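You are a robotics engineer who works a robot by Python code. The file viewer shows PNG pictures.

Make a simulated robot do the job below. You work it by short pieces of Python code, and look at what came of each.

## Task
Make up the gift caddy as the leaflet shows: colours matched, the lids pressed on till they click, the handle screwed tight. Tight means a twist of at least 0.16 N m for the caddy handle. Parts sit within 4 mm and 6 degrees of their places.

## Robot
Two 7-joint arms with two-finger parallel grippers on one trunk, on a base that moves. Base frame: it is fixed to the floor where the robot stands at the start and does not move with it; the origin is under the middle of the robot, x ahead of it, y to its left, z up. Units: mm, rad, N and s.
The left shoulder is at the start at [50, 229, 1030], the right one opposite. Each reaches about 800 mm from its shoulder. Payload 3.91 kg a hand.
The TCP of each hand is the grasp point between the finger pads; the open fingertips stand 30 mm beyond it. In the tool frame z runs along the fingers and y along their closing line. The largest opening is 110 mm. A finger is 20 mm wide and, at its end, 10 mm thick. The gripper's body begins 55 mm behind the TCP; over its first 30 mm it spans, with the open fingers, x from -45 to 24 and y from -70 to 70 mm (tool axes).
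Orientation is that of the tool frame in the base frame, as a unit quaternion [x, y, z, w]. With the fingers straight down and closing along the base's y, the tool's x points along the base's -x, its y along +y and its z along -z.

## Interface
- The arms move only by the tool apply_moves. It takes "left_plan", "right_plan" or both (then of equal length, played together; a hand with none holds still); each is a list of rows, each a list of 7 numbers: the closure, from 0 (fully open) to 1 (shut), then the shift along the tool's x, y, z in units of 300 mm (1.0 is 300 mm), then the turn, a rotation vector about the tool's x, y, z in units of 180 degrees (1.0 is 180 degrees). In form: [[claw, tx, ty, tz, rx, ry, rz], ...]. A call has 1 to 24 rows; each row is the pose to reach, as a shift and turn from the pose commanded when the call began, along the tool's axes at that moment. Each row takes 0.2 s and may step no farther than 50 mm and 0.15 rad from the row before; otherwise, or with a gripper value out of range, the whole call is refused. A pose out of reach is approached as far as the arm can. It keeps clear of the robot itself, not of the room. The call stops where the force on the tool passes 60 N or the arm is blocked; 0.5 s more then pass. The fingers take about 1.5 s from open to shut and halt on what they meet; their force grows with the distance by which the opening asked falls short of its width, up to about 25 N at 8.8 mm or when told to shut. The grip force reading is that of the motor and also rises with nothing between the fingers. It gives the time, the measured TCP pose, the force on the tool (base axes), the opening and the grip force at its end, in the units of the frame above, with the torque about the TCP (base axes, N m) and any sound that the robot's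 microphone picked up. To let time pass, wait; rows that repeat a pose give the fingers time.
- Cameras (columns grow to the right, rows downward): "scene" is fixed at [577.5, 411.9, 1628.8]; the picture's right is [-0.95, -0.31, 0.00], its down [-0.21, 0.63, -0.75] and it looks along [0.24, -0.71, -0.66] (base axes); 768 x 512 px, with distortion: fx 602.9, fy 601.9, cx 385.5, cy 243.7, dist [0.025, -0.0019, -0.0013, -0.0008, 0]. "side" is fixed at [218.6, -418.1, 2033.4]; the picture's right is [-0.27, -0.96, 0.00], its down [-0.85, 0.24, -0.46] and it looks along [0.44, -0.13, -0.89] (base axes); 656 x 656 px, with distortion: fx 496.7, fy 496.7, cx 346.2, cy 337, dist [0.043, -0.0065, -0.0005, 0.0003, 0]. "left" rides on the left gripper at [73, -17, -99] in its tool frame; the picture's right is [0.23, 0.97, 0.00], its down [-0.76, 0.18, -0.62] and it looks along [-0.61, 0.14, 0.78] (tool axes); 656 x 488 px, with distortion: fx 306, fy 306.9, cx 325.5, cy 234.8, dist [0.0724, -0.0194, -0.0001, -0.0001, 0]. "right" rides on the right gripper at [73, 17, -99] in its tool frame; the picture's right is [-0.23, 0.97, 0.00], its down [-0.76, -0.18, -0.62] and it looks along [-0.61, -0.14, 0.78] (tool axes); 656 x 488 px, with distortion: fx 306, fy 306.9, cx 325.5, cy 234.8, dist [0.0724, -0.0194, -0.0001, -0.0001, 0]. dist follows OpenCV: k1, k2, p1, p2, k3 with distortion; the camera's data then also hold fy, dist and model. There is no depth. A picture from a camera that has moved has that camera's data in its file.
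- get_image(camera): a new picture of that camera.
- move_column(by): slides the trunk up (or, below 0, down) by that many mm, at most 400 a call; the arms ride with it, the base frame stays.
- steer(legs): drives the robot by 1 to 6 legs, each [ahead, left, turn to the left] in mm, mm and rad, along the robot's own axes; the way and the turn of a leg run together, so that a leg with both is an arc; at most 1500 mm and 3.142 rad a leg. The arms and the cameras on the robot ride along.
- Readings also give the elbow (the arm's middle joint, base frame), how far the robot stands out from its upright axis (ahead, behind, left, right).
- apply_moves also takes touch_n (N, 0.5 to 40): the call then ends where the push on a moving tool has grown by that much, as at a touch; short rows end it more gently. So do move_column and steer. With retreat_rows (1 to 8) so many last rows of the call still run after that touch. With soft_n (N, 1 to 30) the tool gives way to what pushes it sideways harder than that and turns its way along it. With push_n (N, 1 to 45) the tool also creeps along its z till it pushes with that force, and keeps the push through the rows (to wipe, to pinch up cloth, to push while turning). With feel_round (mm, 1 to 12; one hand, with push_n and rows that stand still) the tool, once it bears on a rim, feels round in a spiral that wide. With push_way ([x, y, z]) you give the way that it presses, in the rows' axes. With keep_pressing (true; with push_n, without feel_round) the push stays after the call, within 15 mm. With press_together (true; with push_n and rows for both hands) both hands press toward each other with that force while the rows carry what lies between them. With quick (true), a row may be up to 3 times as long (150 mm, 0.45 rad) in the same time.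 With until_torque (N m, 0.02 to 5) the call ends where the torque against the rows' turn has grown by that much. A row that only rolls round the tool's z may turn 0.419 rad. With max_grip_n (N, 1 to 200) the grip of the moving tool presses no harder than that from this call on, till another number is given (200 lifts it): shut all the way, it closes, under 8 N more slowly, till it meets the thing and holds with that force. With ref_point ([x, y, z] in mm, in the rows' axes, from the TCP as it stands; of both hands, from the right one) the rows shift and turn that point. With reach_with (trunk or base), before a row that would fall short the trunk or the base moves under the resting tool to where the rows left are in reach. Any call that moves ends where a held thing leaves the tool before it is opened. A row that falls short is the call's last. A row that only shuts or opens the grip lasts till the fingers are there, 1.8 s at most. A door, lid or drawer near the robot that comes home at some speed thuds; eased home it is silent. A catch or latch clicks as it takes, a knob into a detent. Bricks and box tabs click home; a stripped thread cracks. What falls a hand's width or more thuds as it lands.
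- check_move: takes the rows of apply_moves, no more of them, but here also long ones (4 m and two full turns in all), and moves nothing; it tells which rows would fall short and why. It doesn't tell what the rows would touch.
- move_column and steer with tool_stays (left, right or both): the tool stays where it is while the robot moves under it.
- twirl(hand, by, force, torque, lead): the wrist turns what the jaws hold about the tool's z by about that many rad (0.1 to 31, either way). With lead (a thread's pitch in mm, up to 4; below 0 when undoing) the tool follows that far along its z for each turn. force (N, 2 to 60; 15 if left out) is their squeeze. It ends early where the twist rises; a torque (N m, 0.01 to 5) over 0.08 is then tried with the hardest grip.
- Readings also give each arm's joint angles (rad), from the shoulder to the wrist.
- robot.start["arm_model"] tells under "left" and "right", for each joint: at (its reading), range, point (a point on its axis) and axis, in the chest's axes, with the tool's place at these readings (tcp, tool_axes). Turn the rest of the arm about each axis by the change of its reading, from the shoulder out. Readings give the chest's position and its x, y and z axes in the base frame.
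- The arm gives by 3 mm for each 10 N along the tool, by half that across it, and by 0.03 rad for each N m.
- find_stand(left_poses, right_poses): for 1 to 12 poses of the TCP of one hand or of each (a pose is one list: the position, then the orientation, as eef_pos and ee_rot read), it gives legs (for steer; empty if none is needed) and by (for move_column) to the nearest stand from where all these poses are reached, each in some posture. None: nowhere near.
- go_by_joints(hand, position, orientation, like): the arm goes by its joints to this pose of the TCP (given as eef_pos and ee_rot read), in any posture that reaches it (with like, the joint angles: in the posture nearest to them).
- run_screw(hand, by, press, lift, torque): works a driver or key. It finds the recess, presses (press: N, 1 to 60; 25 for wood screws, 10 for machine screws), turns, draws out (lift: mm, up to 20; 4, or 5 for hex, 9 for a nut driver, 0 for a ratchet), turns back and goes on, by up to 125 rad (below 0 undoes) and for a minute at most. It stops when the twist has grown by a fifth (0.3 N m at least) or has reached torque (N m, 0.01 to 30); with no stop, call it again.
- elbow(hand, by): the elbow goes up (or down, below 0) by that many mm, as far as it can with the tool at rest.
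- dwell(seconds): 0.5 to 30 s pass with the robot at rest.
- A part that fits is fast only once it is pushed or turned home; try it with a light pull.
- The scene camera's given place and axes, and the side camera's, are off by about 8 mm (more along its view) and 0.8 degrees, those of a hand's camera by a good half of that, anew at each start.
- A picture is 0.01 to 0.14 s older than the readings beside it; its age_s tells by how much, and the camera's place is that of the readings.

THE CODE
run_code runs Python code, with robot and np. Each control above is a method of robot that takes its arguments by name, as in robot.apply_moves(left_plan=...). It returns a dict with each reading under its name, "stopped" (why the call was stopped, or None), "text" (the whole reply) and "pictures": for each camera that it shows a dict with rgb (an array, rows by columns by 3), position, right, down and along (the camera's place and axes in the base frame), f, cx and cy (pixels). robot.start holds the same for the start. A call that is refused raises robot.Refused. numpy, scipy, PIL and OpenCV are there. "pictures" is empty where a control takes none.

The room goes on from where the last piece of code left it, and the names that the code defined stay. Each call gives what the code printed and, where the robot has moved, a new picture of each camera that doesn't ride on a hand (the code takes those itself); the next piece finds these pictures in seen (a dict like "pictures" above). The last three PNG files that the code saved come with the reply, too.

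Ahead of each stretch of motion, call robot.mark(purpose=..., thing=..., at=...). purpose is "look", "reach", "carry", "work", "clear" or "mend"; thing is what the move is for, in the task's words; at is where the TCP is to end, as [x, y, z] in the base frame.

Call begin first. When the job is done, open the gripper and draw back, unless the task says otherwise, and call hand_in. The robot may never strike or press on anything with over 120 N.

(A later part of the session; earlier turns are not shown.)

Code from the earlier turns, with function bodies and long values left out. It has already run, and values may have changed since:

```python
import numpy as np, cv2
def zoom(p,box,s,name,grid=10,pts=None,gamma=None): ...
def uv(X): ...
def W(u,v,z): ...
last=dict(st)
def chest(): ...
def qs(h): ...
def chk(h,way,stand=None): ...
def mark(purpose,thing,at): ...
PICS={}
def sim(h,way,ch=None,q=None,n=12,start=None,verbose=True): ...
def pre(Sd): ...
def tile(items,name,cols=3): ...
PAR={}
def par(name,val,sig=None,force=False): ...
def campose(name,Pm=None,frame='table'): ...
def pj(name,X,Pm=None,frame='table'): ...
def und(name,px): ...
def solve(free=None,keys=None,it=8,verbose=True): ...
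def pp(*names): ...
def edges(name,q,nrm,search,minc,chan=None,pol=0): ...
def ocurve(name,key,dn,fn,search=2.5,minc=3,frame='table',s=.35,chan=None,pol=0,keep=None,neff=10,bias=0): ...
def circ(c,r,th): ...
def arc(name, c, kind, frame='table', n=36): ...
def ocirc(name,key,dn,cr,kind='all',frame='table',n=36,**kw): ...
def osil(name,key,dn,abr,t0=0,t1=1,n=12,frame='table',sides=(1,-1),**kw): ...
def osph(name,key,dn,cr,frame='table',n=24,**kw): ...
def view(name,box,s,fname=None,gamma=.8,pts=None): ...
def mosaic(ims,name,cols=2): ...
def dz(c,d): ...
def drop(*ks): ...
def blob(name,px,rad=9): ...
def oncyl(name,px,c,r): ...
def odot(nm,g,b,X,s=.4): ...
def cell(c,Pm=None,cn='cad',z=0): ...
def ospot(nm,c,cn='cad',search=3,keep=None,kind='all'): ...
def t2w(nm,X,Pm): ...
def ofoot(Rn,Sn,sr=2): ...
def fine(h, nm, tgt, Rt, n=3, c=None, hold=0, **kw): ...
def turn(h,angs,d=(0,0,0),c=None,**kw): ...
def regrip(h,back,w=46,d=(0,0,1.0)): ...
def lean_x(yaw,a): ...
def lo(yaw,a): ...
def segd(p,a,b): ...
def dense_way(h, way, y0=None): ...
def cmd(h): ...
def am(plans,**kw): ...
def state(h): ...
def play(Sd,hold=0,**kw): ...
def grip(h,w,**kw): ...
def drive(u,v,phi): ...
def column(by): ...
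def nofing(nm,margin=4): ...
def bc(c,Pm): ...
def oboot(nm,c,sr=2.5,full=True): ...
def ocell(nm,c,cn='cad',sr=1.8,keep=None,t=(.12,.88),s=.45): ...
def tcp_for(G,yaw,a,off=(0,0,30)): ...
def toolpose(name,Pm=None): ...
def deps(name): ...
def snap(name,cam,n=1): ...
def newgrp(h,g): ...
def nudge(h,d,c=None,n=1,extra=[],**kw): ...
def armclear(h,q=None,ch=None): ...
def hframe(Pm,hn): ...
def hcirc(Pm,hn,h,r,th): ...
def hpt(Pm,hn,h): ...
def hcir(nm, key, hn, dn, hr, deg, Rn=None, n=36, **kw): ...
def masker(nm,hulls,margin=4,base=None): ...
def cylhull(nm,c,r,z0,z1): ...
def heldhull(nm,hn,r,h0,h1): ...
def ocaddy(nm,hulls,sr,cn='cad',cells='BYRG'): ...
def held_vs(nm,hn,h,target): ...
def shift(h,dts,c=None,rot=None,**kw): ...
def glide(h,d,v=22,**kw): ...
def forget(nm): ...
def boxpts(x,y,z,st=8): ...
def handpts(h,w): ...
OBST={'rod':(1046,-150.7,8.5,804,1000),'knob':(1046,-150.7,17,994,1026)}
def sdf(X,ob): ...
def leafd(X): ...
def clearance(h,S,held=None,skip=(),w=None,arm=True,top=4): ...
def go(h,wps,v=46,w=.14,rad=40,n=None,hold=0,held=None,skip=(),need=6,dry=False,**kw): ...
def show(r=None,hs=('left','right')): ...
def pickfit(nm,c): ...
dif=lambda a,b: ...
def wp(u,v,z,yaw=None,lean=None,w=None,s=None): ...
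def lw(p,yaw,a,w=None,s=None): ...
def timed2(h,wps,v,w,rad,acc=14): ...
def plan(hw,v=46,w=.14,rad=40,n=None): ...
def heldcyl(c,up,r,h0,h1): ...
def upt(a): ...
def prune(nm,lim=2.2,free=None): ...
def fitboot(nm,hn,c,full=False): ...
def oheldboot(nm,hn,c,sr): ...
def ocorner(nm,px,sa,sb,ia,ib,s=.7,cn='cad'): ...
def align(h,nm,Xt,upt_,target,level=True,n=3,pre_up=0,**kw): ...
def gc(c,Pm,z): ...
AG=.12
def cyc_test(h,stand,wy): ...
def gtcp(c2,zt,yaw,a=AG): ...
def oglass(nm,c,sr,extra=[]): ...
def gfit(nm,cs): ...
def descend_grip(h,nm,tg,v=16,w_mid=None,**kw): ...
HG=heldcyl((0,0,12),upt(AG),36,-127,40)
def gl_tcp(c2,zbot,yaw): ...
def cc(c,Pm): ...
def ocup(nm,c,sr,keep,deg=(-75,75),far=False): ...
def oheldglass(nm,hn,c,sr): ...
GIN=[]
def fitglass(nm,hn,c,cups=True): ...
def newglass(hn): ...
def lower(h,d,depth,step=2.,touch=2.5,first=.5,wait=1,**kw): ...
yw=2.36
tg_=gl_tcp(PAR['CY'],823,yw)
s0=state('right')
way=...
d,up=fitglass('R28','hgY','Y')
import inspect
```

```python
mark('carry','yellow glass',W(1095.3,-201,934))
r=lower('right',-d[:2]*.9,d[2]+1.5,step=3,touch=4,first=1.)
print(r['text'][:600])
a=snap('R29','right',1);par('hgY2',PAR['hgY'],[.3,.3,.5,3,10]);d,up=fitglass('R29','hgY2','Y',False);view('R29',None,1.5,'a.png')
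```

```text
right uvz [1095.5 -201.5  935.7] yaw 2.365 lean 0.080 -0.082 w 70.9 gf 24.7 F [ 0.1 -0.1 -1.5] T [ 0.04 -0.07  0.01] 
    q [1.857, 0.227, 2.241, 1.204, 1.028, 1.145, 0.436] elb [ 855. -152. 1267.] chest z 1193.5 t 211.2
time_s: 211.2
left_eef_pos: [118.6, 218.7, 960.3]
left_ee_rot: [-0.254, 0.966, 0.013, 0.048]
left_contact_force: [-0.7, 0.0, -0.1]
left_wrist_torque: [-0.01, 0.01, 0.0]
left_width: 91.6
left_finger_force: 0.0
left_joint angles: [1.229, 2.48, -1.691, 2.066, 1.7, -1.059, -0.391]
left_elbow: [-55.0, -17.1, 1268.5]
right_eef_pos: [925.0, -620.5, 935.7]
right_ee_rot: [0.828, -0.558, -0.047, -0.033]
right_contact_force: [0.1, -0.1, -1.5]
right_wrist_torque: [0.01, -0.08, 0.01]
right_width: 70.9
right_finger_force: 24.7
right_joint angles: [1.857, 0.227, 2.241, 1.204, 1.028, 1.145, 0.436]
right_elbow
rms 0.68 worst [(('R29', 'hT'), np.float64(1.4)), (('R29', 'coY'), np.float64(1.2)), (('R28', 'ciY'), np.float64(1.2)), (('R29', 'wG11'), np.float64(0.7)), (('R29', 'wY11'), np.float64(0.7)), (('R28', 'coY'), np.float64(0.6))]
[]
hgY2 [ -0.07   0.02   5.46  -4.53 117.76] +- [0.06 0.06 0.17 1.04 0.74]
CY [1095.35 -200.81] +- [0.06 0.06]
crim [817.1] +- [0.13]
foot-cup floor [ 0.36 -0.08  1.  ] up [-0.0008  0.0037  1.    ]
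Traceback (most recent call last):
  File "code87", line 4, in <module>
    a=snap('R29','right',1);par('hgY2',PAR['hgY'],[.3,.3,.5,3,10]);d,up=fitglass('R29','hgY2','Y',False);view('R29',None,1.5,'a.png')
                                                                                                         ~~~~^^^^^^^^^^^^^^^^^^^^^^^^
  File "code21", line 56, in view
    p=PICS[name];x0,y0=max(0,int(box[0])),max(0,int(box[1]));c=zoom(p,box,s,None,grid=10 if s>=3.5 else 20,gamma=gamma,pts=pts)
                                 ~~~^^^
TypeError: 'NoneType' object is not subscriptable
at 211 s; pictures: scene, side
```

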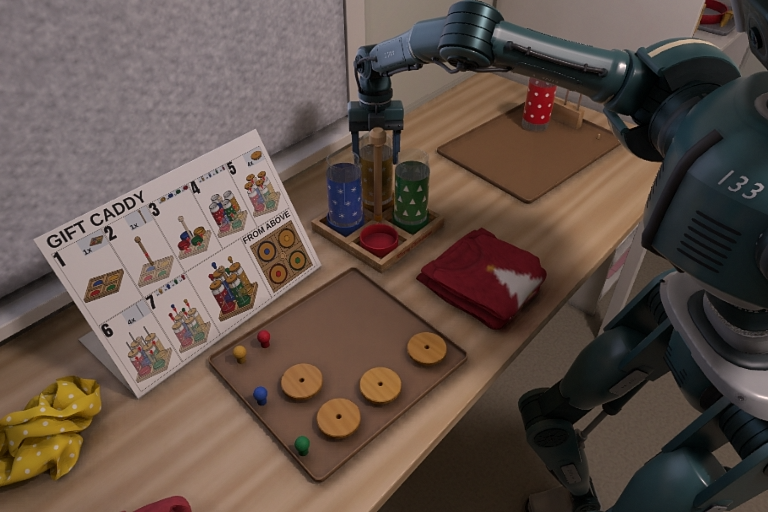

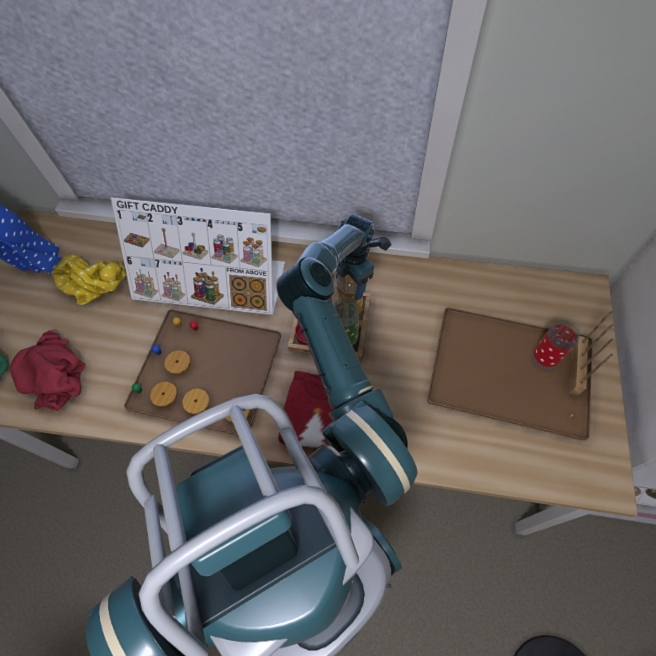

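```python
forget('R29')
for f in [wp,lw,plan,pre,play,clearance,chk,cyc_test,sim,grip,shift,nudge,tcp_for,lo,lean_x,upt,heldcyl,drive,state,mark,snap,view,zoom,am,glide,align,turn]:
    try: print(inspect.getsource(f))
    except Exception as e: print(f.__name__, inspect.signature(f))
print(OBST,HG)
```

```text
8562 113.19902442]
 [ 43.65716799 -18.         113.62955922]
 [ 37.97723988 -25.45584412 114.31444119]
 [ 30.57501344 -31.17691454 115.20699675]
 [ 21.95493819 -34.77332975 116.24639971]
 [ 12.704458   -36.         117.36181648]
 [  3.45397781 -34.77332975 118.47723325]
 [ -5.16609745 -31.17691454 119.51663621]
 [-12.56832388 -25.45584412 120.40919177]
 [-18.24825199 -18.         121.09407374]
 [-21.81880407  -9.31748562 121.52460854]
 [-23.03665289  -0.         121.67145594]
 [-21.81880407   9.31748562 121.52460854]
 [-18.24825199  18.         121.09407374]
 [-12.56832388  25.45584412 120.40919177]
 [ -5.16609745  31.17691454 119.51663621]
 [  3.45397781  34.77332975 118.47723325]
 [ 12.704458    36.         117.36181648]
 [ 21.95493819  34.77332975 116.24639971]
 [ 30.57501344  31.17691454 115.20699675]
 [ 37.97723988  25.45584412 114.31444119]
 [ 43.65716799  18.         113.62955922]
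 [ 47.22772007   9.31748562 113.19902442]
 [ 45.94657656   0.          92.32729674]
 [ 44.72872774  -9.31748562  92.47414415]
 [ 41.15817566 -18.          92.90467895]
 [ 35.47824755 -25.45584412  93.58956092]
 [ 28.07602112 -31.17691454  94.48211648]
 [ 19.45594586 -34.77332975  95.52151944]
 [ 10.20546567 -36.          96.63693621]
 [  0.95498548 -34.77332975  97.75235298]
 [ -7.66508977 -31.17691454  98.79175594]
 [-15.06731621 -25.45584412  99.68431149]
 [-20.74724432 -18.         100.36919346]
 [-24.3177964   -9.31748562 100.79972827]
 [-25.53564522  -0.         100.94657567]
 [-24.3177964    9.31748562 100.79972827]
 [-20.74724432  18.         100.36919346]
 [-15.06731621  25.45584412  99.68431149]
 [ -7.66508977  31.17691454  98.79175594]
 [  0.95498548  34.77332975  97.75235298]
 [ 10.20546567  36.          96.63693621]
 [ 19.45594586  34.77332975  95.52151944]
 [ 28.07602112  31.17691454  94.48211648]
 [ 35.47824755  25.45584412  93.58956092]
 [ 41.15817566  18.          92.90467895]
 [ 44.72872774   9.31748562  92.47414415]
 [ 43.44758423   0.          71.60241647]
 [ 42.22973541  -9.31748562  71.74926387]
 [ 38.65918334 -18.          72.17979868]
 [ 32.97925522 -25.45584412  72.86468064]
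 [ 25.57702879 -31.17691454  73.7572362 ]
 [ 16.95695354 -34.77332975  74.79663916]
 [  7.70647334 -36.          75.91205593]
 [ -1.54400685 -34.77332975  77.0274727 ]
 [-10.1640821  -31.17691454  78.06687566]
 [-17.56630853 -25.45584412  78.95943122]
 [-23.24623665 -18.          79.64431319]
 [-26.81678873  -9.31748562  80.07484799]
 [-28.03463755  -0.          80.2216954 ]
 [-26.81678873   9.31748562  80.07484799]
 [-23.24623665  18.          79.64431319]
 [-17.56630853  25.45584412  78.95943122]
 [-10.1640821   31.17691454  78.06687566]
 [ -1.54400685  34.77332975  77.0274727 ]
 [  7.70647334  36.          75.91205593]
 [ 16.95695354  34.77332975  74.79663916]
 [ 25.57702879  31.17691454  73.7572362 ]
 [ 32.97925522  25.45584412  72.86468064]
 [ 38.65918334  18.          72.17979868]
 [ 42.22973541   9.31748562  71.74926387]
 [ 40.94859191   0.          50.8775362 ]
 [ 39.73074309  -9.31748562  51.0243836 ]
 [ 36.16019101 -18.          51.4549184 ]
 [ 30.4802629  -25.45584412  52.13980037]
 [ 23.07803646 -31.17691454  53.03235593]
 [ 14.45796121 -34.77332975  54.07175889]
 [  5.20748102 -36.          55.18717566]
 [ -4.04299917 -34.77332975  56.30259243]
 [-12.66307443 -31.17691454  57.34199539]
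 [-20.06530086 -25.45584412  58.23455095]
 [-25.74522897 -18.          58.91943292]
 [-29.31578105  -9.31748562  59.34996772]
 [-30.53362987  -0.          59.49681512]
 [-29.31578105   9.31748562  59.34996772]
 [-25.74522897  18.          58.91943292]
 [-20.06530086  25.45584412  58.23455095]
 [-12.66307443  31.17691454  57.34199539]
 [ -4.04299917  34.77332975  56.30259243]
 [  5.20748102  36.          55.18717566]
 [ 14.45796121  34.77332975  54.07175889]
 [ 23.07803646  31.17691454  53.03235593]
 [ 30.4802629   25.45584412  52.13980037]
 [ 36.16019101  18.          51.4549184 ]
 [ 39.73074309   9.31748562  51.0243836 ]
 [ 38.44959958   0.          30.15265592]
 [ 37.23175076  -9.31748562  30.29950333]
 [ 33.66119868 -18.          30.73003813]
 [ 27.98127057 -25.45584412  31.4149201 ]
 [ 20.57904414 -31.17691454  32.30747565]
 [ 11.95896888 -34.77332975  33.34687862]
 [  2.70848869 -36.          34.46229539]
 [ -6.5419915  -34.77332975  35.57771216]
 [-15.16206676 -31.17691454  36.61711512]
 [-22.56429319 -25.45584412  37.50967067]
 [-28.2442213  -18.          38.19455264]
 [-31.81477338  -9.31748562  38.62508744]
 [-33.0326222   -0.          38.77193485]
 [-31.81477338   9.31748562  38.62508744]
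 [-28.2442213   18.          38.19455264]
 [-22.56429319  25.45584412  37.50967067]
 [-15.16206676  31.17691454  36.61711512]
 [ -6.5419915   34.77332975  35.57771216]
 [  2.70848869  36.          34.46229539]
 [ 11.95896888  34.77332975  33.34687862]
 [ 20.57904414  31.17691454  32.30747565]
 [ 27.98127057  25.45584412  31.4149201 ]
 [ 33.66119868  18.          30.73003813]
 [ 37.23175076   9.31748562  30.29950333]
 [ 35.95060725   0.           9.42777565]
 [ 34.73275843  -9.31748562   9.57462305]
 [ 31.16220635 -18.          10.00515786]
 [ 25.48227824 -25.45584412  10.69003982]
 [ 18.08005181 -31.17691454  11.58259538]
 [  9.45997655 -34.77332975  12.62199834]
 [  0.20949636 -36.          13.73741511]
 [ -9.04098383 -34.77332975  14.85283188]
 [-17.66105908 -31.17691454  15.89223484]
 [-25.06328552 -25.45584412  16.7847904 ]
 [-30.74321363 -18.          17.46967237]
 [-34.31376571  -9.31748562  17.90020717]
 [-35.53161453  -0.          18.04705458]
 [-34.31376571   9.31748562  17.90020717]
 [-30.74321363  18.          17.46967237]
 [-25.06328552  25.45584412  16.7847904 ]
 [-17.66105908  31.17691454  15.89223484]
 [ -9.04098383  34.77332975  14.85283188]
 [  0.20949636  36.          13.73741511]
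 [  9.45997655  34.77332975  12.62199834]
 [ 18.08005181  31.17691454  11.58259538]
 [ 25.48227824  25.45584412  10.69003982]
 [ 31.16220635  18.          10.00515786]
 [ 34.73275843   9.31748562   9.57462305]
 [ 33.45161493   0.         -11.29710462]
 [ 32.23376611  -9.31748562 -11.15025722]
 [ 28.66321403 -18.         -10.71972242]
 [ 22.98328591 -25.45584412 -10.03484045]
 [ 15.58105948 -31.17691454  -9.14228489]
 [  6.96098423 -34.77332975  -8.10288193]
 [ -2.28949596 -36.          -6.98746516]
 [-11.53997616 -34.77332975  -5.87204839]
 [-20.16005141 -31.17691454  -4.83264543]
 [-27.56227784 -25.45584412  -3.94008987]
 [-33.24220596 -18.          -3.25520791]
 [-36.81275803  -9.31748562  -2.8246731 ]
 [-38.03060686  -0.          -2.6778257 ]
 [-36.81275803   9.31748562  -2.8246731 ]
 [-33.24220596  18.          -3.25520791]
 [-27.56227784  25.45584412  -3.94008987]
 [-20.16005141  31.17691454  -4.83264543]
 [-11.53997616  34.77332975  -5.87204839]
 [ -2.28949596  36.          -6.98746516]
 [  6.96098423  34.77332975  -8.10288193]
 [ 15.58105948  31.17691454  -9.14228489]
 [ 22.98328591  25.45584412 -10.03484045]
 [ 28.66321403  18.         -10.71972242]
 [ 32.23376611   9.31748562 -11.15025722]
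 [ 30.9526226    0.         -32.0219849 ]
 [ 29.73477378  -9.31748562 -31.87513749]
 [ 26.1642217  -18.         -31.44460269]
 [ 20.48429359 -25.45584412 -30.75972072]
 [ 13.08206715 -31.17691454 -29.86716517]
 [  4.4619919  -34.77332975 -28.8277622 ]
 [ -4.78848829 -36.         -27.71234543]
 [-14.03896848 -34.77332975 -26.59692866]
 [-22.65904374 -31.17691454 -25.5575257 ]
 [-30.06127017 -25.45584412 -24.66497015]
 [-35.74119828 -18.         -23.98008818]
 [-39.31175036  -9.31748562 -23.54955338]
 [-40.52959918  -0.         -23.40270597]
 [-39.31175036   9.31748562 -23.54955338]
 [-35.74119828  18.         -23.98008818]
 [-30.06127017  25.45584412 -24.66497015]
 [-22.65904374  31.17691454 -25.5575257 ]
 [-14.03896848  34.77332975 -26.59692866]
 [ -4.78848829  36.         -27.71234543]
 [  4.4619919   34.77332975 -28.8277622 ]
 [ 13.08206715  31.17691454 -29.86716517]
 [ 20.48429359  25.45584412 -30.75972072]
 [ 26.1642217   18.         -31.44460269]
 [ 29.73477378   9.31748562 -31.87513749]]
at 211 s; pictures: none, as the robot has not moved
```

```python
print(last['robot x, y, heading'], qs('right'), uv(chest()[0]))
am_=robot.start['arm_model']['right']
print([ (j.get('range')) for j in (am_['joints'] if 'joints' in am_ else [])] or am_)
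```

```text
[283.5, -340.5, 0.441] [1.857 0.227 2.241 1.204 1.028 1.145 0.436] [ 395.01688682 -199.23832243 1193.5       ]
{'at': [1.98671, -0.06109, 1.18839, 2.21866, 0.99815, 1.61792, 0.88855], 'range': [[-1.15192, 2.96706], [-0.40143, 2.56563], [-2.56563, 2.56563], [0.03491, 2.51327], [-2.86234, 2.86234], [-2.00713, 2.00713], [-3.00197, 3.00197]], 'point': [[50.0, -164.6, 0.0], [50.0, -229.0, 0.0], [134.9, -223.3, 37.5], [331.1, -228.6, 132.3], [284.0, -313.2, 147.6], [155.5, -471.4, 157.2], [155.5, -471.4, 102.2]], 'axis': [[0.0, -1.0, 0.0], [0.404, 0.0, -0.9148], [0.9131, 0.0611, 0.4032], [0.3957, -0.3725, -0.8395], [-0.6298, -0.7753, 0.0471], [0.7762, -0.6305, 0.0], [0.0001, 0.0, -1.0]], 'slides': [False, False, False, False, False, False, False], 'tcp': [155.5, -471.4, -32.8], 'tool_axes': [[-1.0, 0.0001, -0.0001], [0.0001, 1.0, 0.0], [0.0001, 0.0, -1.0]]}
at 211 s; pictures: none, as the robot has not moved
```

```python
def cyc(h,wy,stand=None):
    way=dense_way(h,wy)
    print(chk(h,way)['text'][:400]);sim(h,way)
for yp,yw in [(4.7,5.5),(4.7,5.2)]:
    tg_=gtcp(PAR['gr'],922,yp);pl=gl_tcp(PAR['CR'],823,yw)
    print('---',yp,yw,tg_.round(),pl.round())
    cyc('right',[(1100,-207,1030,2.36,AG),(1060,-450,1030,3.5,AG),(*dz(tg_,85),yp,AG),(*tg_,yp,AG),(*dz(tg_,55),yp,AG),(900,-400,985,yp,AG),(890,-230,985,yp,AG),(915,-110,980,yw,AG),(*dz(pl,15),yw,AG),(*dz(pl,-27),yw,AG),(*dz(pl,65),yw,AG)])
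```

```text
--- 4.7 5.5 [1012. -746.  922.] [996. -99. 962.]
right hand would fall short: row 8 (row 8: the arm would meet the robot's body; short by 9.0 mm and 0.052 rad; another posture of the arm reaches the last pose; with reach_with the robot looks for a place from which the rows are in reach)
[1100. -207. 1030.] [2.02 0.19 2.13 1.21 0.94 1.31 0.47] err 0.0 elb [ 839. -156. 1315.]
[1060. -450. 1030.] [ 2.31  0.57  2.01  1.36  0.53  1.1  -0.96] err 0.0 elb [ 863. -289. 1357.]
[1012. -746. 1007.] [ 2.97  1.21  1.4   0.76  0.27  1.12 -2.44] err 0.0 elb [ 831. -500. 1283.]
[1012. -746.  922.] [ 2.94  1.38  1.47  0.69  0.24  1.   -2.41] err 0.1 elb [ 835. -512. 1231.]
[1012. -746.  977.] [ 2.96  1.26  1.43  0.75  0.27  1.07 -2.43] err 0.0 elb [ 834. -504. 1267.]
[ 900. -400.  985.] [ 2.65  0.37  2.12  2.22  0.34  0.36 -2.07] err 0.0 elb [ 789. -290. 1439.]
[ 890. -230.  985.] [ 2.49 -0.02  2.55  2.21  0.56  0.48 -1.7 ] err 0.0 elb [ 738. -165. 1429.]
[ 915. -110.  980.] [ 2.28 -0.36  2.57  1.97  0.92  0.69 -2.46] err 0.0 elb [ 679.  -72. 1373.]
[996. -99. 977.] [ 2.12 -0.22  2.45  1.64  0.83  0.82 -2.39] err 0.0 elb [ 736.  -76. 1341.]
[996. -99. 935.] [ 2.04 -0.19  2.49  1.62  0.87  0.74 -2.4 ] err 0.0 elb [ 751.  -72. 1318.]
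[ 996.  -99. 1027.] [ 2.21 -0.25  2.4   1.64  0.78  0.92 -2.37] err 0.0 elb [ 718.  -82. 1364.]
--- 4.7 5.2 [1012. -746.  922.] [997. -99. 962.]
every row is in reach
[1100. -207. 1030.] [2.02 0.19 2.13 1.21 0.94 1.31 0.47] err 0.0 elb [ 839. -156. 1315.]
[1060. -450. 1030.] [ 2.31  0.57  2.01  1.36  0.53  1.1  -0.96] err 0.0 elb [ 863. -289. 1357.]
[1012. -746. 1007.] [ 2.97  1.21  1.4   0.76  0.27  1.12 -2.44] err 0.0 elb [ 831. -500. 1283.]
[1012. -746.  922.] [ 2.94  1.38  1.47  0.69  0.24  1.   -2.41] err 0.1 elb [ 835. -512. 1231.]
[1012. -746.  977.] [ 2.96  1.26  1.43  0.75  0.27  1.07 -2.43] err 0.0 elb [ 834. -504. 1267.]
[ 900. -400.  985.] [ 2.65  0.37  2.12  2.22  0.34  0.36 -2.07] err 0.0 elb [ 789. -290. 1439.]
[ 890. -230.  985.] [ 2.49 -0.02  2.55  2.21  0.56  0.48 -1.7 ] err 0.0 elb [ 738. -165. 1429.]
[ 915. -110.  980.] [ 2.28 -0.35  2.57  1.94  0.86  0.73 -2.11] err 0.0 elb [ 683.  -72. 1372.]
[997. -99. 977.] [ 2.12 -0.2   2.45  1.61  0.78  0.85 -2.04] err 0.0 elb [ 740.  -77. 1339.]
[997. -99. 935.] [ 2.03 -0.18  2.49  1.59  0.81  0.78 -2.05] err 0.0 elb [ 755.  -73. 1316.]
[ 997.  -99. 1027.] [ 2.21 -0.23  2.41  1.61  0.73  0.96 -2.03] err 0.0 elb [ 723.  -83. 1362.]
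at 211 s; pictures: scene, side
```

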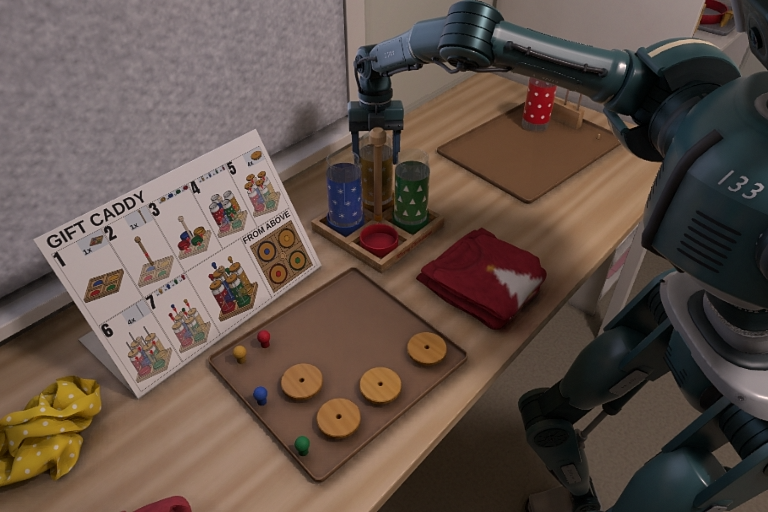

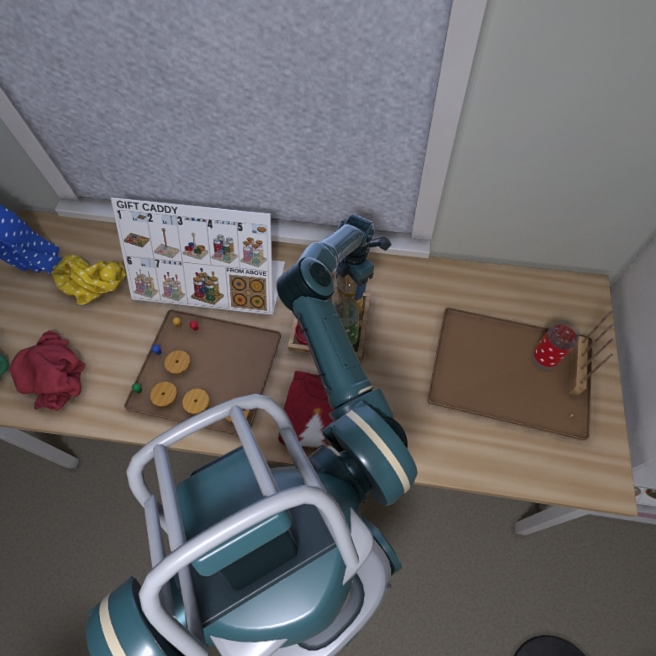

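```python
GIN.append('Y');OBST['cY']=(*PAR['CY'],36,795,962)
s0=state('right')
mark('clear','yellow glass',W(s0[0]+4,s0[1]-4,1028))
r=grip('right',94)
yp=4.7;tg_=gtcp(PAR['gr'],922,yp)
way=[lw((s0[0]+3,s0[1]-3,1030),2.36,AG,94,s=24),lw((1085,-330,1040),2.6,AG,96),lw((1020,-640,1030),yp-.2,AG,100),lw(dz(tg_,85),yp,AG,100)]
Sd=go('right',way,dry=True,rad=25)
```

```text
right uvz [1096.3 -201.5  935. ] yaw 2.365 lean 0.080 -0.082 w 93.9 gf 0.0 F [-0.1  0.3  0.1] T [-0.04  0.    0.  ] 
    q [1.855, 0.227, 2.243, 1.204, 1.03, 1.141, 0.435] elb [ 855. -152. 1267.] chest z 1193.5 t 212.4
  clear [('cY', (10.8, 'finger', 0)), ('knob', (16.0, 'conn', 0)), ('cB', (22.8, 'tip', 0)), ('cG', (23.2, 'tip', 0))]
  rows 25
at 212 s; pictures: scene, side
```

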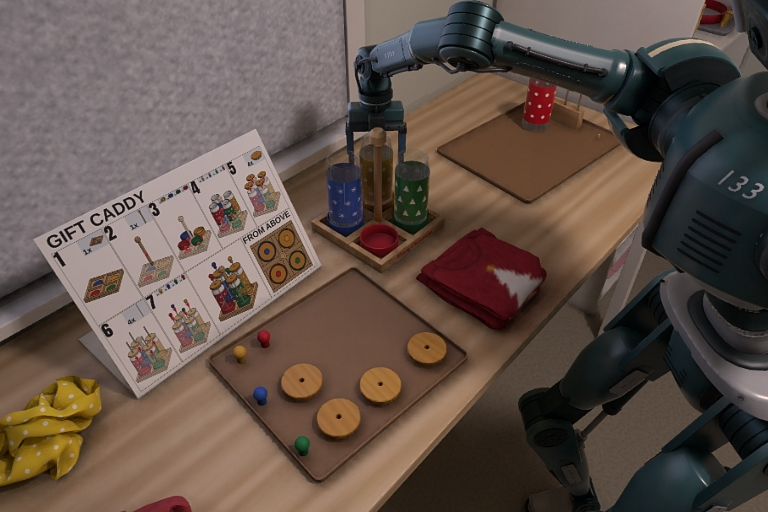

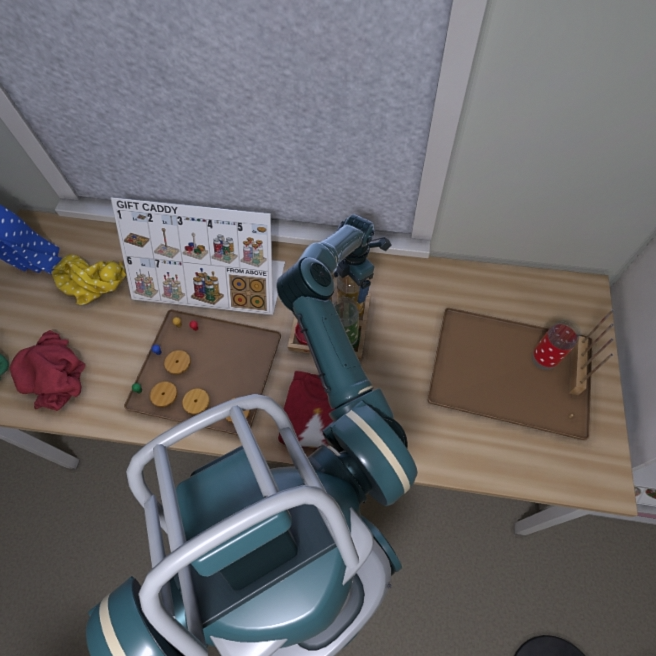

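```python
mark('clear','yellow glass',W(s0[0]+3,s0[1]-3,1030))
Sd=go('right',way,dry=True,rad=25)
S=Sd['right'];k=int(np.argmax(S[:,2]>1022))+1
r=play({'right':S[:k]}) if False else None
mark('reach','red glass',W(*dz(tg_,85)))
r=go('right',way,rad=25)
newgrp('right','gR30');a=snap('R30','right',1);gfit('R30','R');view('R30',(0,0,656,488),1.5,'a.png');pp('gr')
```

```text
clear [('cY', (10.8, 'finger', 0)), ('knob', (16.0, 'conn', 0)), ('cB', (22.8, 'tip', 0)), ('cG', (23.2, 'tip', 0))]
  rows 25
  clear [('cY', (10.8, 'finger', 0)), ('knob', (16.0, 'conn', 0)), ('cB', (22.8, 'tip', 0)), ('cG', (23.2, 'tip', 0))]
  rows 25
right uvz [1011.  -746.3 1008.9] yaw 4.699 lean 0.004 0.118 w 99.9 gf 0.1 F [-0.3  0.3  0.4] T [0.   0.02 0.  ] 
    q [2.683, 1.234, 1.403, 0.737, 0.576, 1.18, -2.539] elb [ 848. -482. 1268.] chest z 1192.5 t 218.5
rms 1.09 worst [(('R30', 'gsR+'), np.float64(1.6)), (('R30', 'gtR'), np.float64(1.3)), (('R30', 'gsR-'), np.float64(1.1)), (('R30', 'gTR'), np.float64(0.4)), (('R30', 'gbR'), np.float64(0.4))]
[]
gR30 [0.31 0.67 0.24] +- [0.57 0.57 0.6 ]
gr [1011.92 -747.45  917.09] +- [0.38 0.36 2.4 ]
at 218 s; pictures: scene, side, a.png
```

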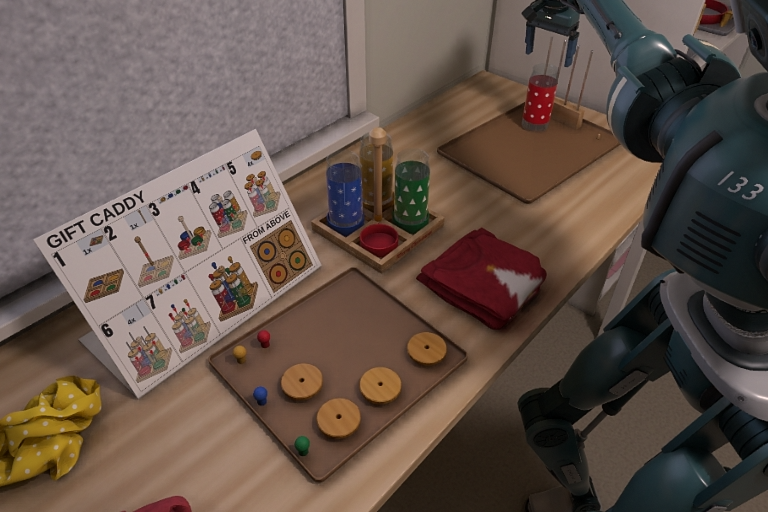

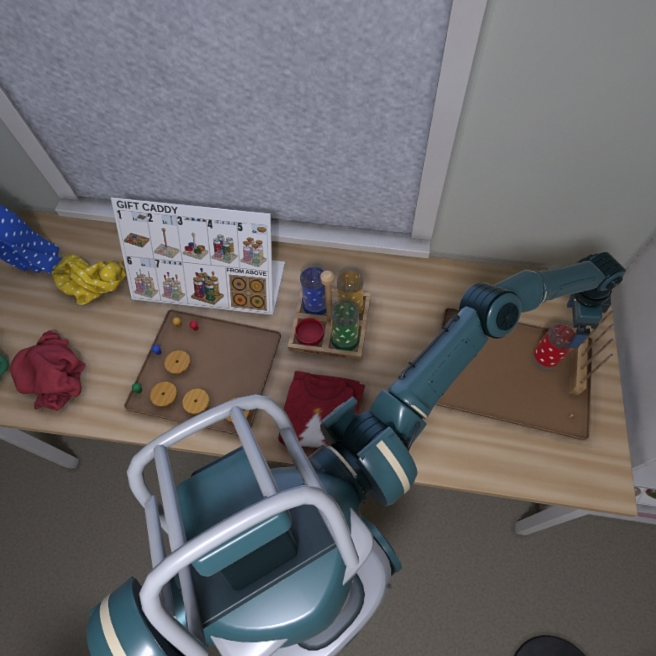

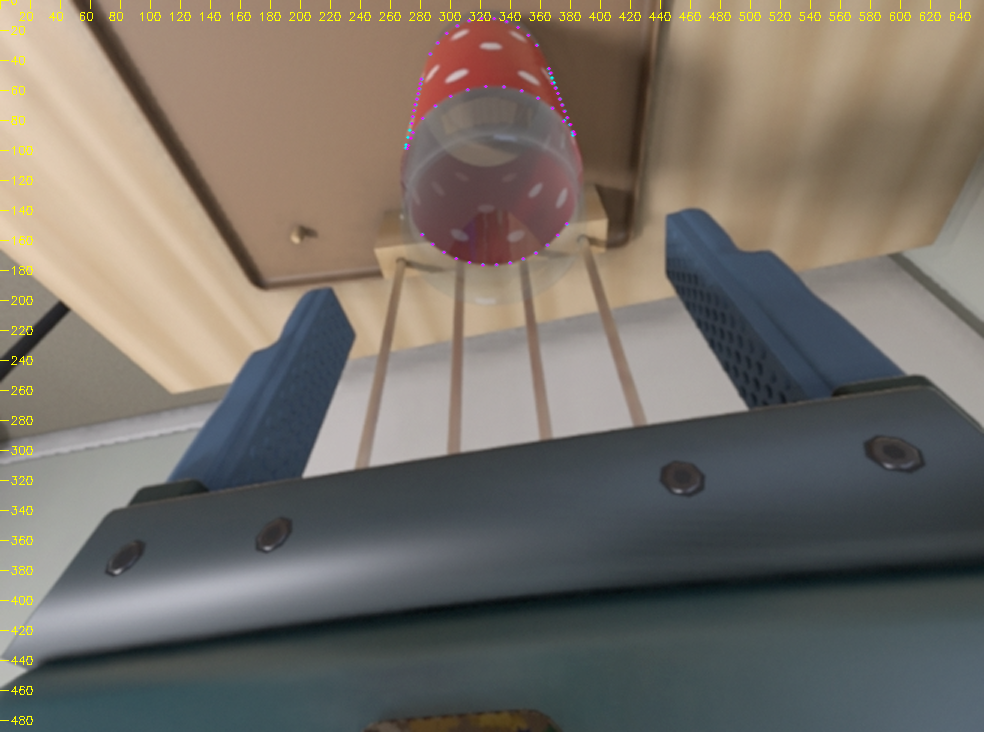

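```python
st=robot.start['pictures']
print(list(PICS))
tile([(st['scene'],(570,110,630,160),8),(PICS['R30'],(175,135,225,180),9),(st['side'],(550,395,595,435),10),(seen['scene'],(30,120,330,400),1.8)],'a.png',2)
```

```text
['S0', 'D0', 'L1', 'R1', 'R2', 'R0', 'L0', 'R3', 'R4', 'R5', 'S5', 'D5', 'R6', 'S6', 'R7', 'S7', 'S8', 'S9', 'R9', 'S10', 'R10', 'S11', 'R11', 'S12', 'R12', 'S13', 'R13', 'S14', 'R14', 'R15', 'S15', 'L2', 'R16', 'L3', 'L4', 'SL4', 'L5', 'L6', 'L7', 'D7', 'SL7', 'L8', 'L9', 'L10', 'L11', 'L12', 'L13', 'L13b', 'L14', 'L15', 'L16', 'L17', 'L18', 'L19', 'L20', 'L21', 'S21', 'D21', 'R20', 'R21', 'R22', 'S22', 'R23', 'R24', 'R25', 'R26', 'R27', 'R28', 'R29', 'R30']
at 218 s; pictures: a.png
```

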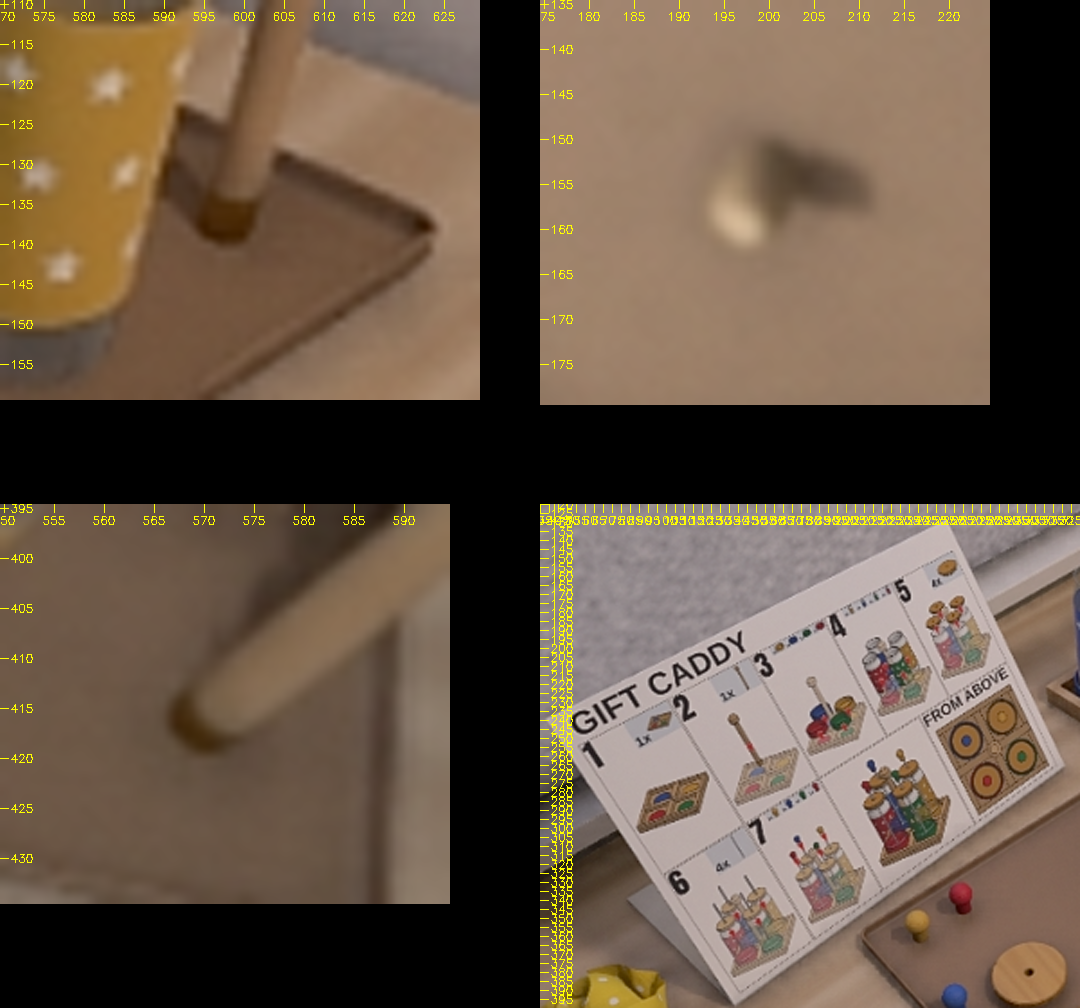

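```python
mark('reach','red glass',W(*tg_))
r=descend_grip('right','R30',tg_,w_mid=88)
del OBST['glR']
yw=5.2;pl=gl_tcp(PAR['CR'],823,yw)
way=[lw(dz(tg_,45)+[0,4,0],yp,AG,s=18),lw((965,-600,995),yp,AG),lw((897,-330,1000),yp,AG),lw((893,-190,1000),yp+.1,AG),lw((920,-108,995),yw,AG,s=30),lw(dz(pl,22),yw,AG,s=22),lw(pl,yw,AG,s=9)]
Sd=go('right',way,dry=True,held=HG,rad=45)
```

```text
right uvz [1010.4 -746.2  921.5] yaw 4.698 lean 0.006 0.116 w 69.9 gf 24.7 F [-0.4  0.   0.8] T [-0.02 -0.04  0.01] 
    q [2.606, 1.4, 1.627, 0.661, 0.452, 1.045, -2.471] elb [ 841. -503. 1223.] chest z 1192.4 t 221.5
  clear [('knob', (14.2, 'conn', 24)), ('cB', (15.1, 'finger', 23)), ('cG', (18.7, 'tip', 16)), ('rod', (25.8, 'held', 24))]
  rows 25
at 222 s; pictures: scene, side
```

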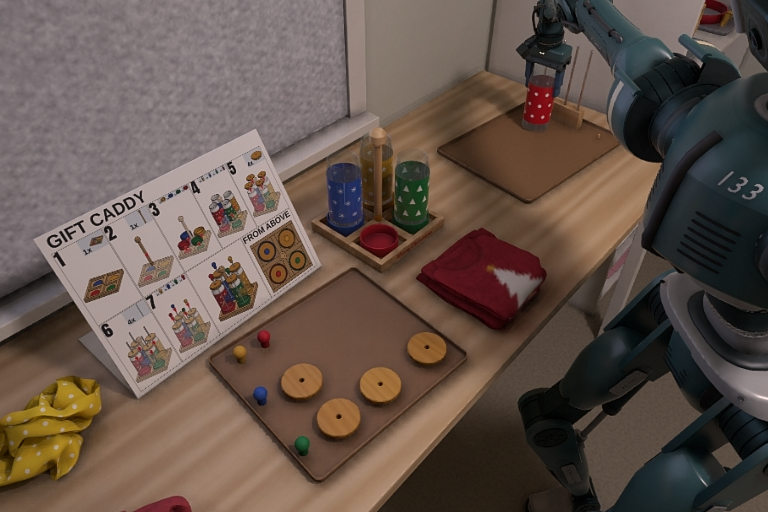

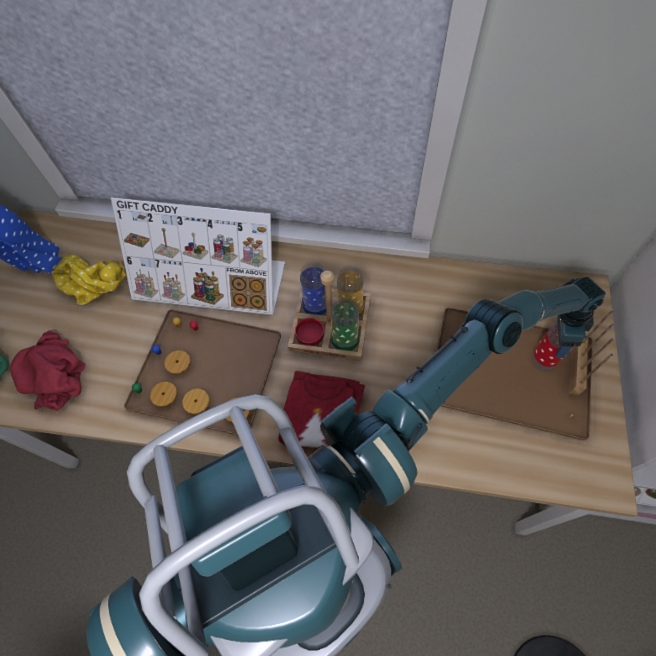

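```python
way=[lw(dz(tg_,45)+[0,4,0],yp,AG,s=18),lw((965,-600,995),yp,AG),lw((892,-330,1000),yp,AG,s=42),lw((888,-190,1000),yp+.1,AG,s=34),lw((918,-104,995),yw,AG,s=28),lw(dz(pl,22),yw,AG,s=20),lw(pl,yw,AG,s=9)]
Sd=go('right',way+[lw(dz(pl,-28),yw,AG)],dry=True,held=HG,rad=45)
mark('carry','red glass',W(*pl))
r=go('right',way,held=HG,rad=45)
newgrp('right','gR31');a=snap('R31','right',1);newglass('hgR');d,up=fitglass('R31','hgR','R');view('R31',(0,0,656,488),1.5,'a.png')
```

```text
clear [('knob', (14.2, 'conn', 26)), ('cB', (15.1, 'finger', 25)), ('rod', (22.7, 'conn', 28)), ('cG', (23.1, 'tip', 17))]
  rows 29
  clear [('knob', (14.2, 'conn', 26)), ('cB', (15.1, 'finger', 25)), ('cG', (23.1, 'tip', 17)), ('rod', (25.8, 'held', 26))]
  rows 27
right uvz [996.1 -99.7 962.4] yaw 5.198 lean -0.057 0.103 w 69.9 gf 25.1 F [ 0.1  0.6 -2.6] T [-0.03  0.02 -0.01] 
    q [2.103, -0.171, 2.489, 1.606, 0.756, 0.805, -2.033] elb [ 748.  -80. 1337.] chest z 1193.2 t 227.7
rms 0.93 worst [(('R25', 'ciG'), np.float64(1.4)), (('R31', 'wR01'), np.float64(1.4)), (('R25', 'coG'), np.float64(1.4)), (('R31', 'hs-'), np.float64(1.3)), (('R22', 'coB'), np.float64(1.2)), (('R31', 'coR'), np.float64(1.2))]
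[]
hgR [ -1.2   -0.13   3.75  -4.15 119.28] +- [0.07 0.07 0.17 1.23 0.77]
CR [ 997.18 -100.3 ] +- [0.08 0.09]
crim [817.15] +- [0.11]
foot-cup floor [ 1.11  0.47 28.98] up [-0.0045 -0.0057  1.    ]
at 228 s; pictures: scene, side, a.png
```

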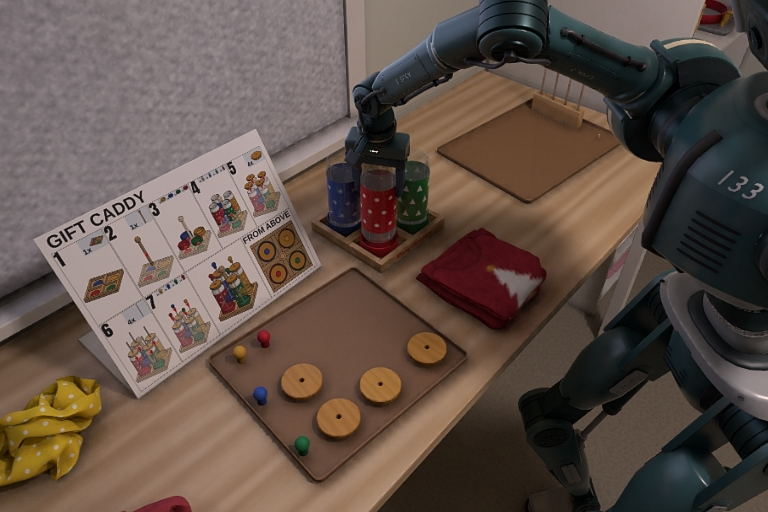

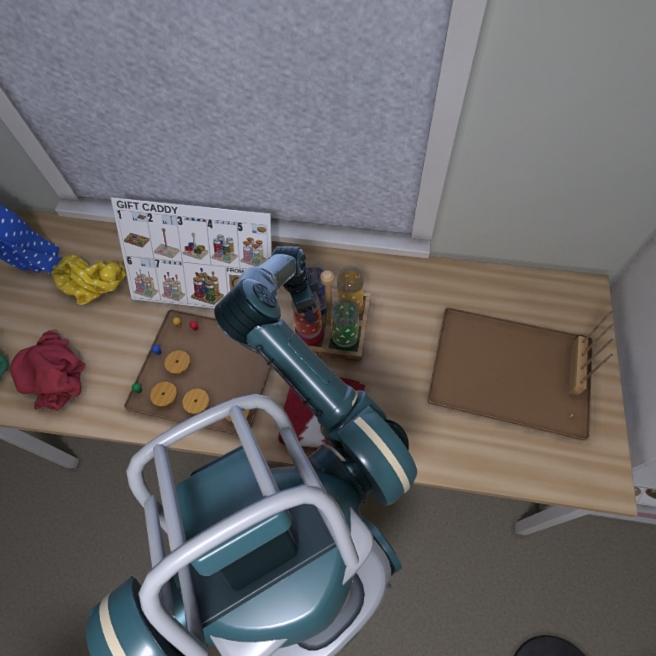

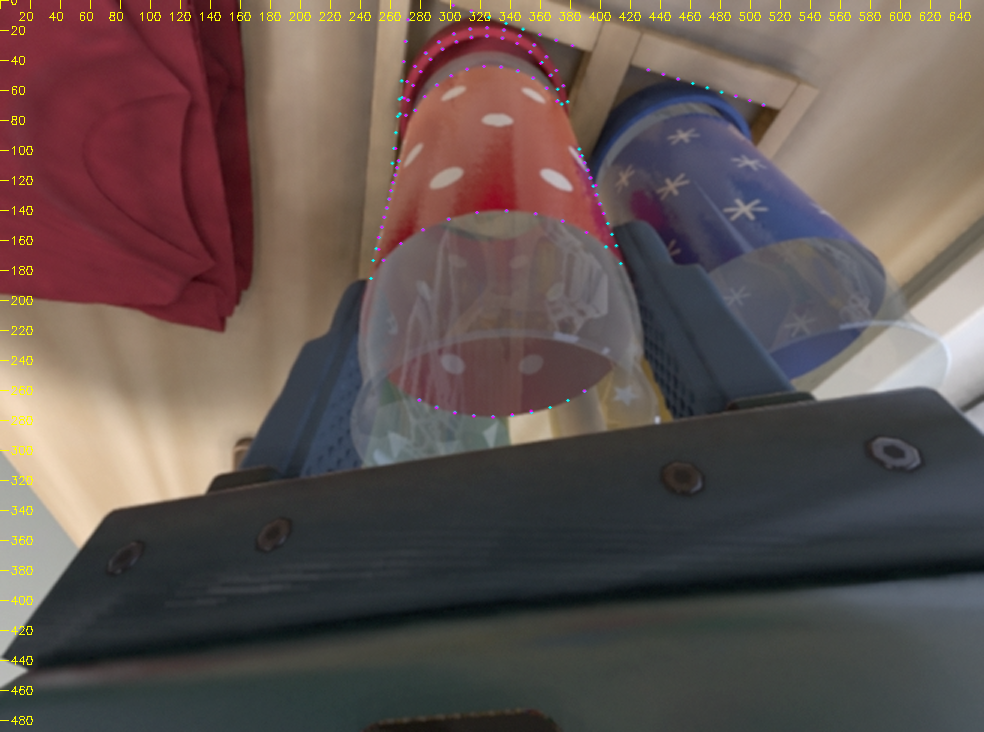

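```python
mark('carry','red glass',W(*dz(pl,-29)))
r=lower('right',-d[:2]*.9,d[2]+1.5,step=3,touch=4,first=1.)
print(r['stopped'])
a=snap('R32','right',1);par('hgR2',PAR['hgR'],[.3,.3,.5,3,10]);d,up=fitglass('R32','hgR2','R',False);view('R32',(0,0,656,488),1.5,'a.png');forget('R32')
```

```text
STOPPED: stopped in row 11 (right hand): the force on the tool changed by as much as was asked; the commanded pose now 
right uvz [ 996.  -100.   932.3] yaw 5.198 lean -0.057 0.103 w 69.9 gf 25.3 F [ 0.1 -0.5 -1.1] T [ 0.   -0.01  0.02] 
    q [2.019, -0.178, 2.475, 1.588, 0.845, 0.777, -2.079] elb [ 754.  -69. 1310.] chest z 1195.0 t 230.6
stopped in row 11 (right hand): the force on the tool changed by as much as was asked; the commanded pose now lies on the row's line, as far along as the tool got
rms 1.0 worst [(('R32', 'wR01'), np.float64(2.3)), (('R31', 'wR01'), np.float64(1.4)), (('R31', 'coR'), np.float64(1.2)), (('R32', 'coR'), np.float64(1.1)), (('R31', 'ciR'), np.float64(1.0)), (('R32', 'hs-'), np.float64(0.9))]
[]
hgR2 [ -1.19  -0.1    3.57  -3.85 118.7 ] +- [0.06 0.07 0.16 1.12 0.74]
CR [ 997.18 -100.3 ] +- [0.08 0.09]
crim [817.15] +- [0.11]
foot-cup floor [ 0.98 -0.14 -0.4 ] up [-0.0054 -0.0056  1.    ]
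at 231 s; pictures: scene, side, a.png
```

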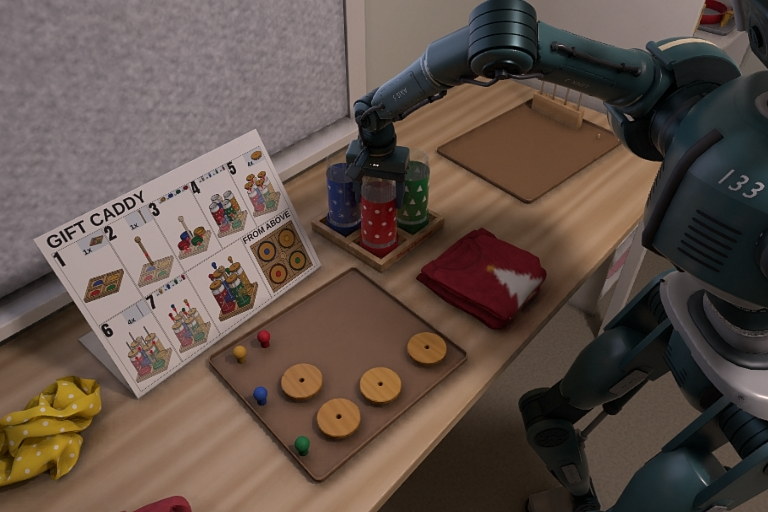

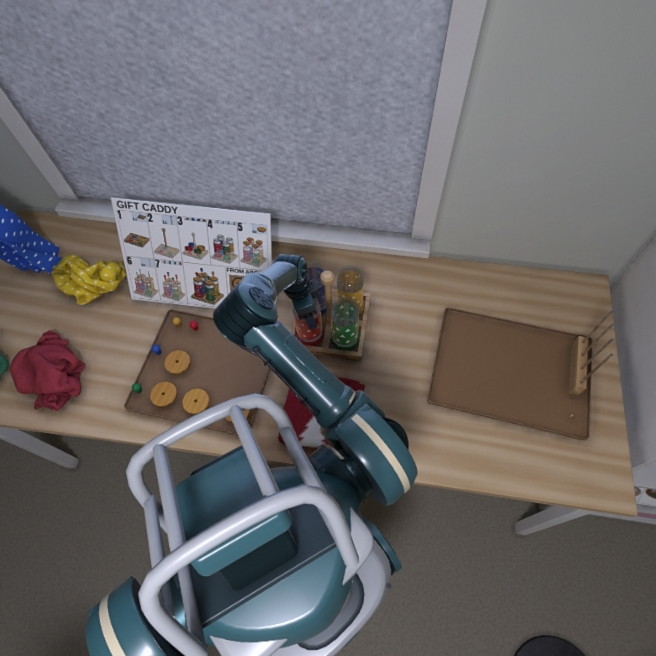

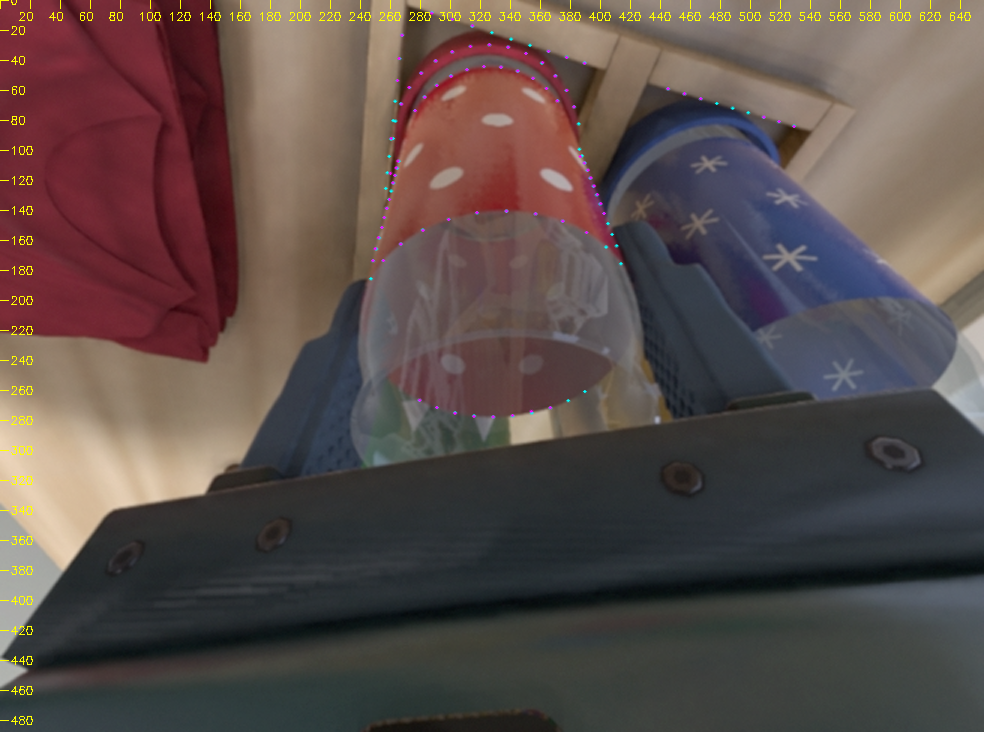

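```python
pp('lid1','lid2','lid3','lid4')
items=[]
for nm in ['L0','L1','L2','L3','L4','L7','L8','L11','L12','L15','L16','L19','L20','L21']:
    if nm not in PICS: continue
    o=campose(nm)[0]
    for l in ['lid1','lid2','lid3','lid4']:
        q=pj(nm,PAR[l]);dist=np.linalg.norm(o-PAR[l])
        if 0<q[0]<656 and 0<q[1]<330 and (campose(nm)[1]@(PAR[l]-o))[2]>0: print(nm,l,q.round(),round(dist),'elev',round(np.degrees(np.arcsin((o[2]-PAR[l][2])/dist))))
```

```text
lid1 [748.39  48.78 801.55] +- [0.63 0.47 1.4 ]
lid2 [759.22 160.02 799.23] +- [0.53 0.55 0.96]
lid3 [766.76 249.46 799.39] +- [0.57 0.61 0.93]
lid4 [861.28 241.01 799.13] +- [0.62 0.55 0.91]
L0 lid2 [ 83. 280.] 519 elev 34
L0 lid3 [153. 308.] 520 elev 34
L1 lid1 [265.  74.] 429 elev 76
L1 lid2 [314. 151.] 454 elev 67
L1 lid3 [344. 198.] 490 elev 58
L1 lid4 [294. 223.] 519 elev 54
L2 lid2 [488. 132.] 302 elev 48
L2 lid3 [495. 199.] 368 elev 38
L2 lid4 [403. 221.] 372 elev 37
L3 lid1 [590.  73.] 136 elev 48
L3 lid2 [557. 250.] 222 elev 28
L3 lid3 [551. 309.] 303 elev 20
L3 lid4 [423. 320.] 305 elev 20
L4 lid1 [446. 325.] 555 elev 19
L7 lid4 [550.  99.] 152 elev 51
L21 lid1 [288.   3.] 257 elev 80
L21 lid4 [575.  90.] 330 elev 51
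at 231 s; pictures: none, as the robot has not moved
```

```python
tile([(PICS['L3'],(490,0,656,150),3.4,10),(PICS['L3'],(490,200,630,330),3.9,10),(PICS['L7'],(460,20,640,170),3.1,10),(PICS['L3'],(370,280,480,345),5,10)],'a.png',2)
tile([(seen['scene'],(270,350,460,450),5.5,10)],'b.png',1)
a=robot.get_image(camera='scene')['pictures']['scene']
tile([(PICS['L4'],(0,0,656,488),1.5,50)],'c.png',1)
```

```text
at 231 s; pictures: a.png, b.png, c.png
```

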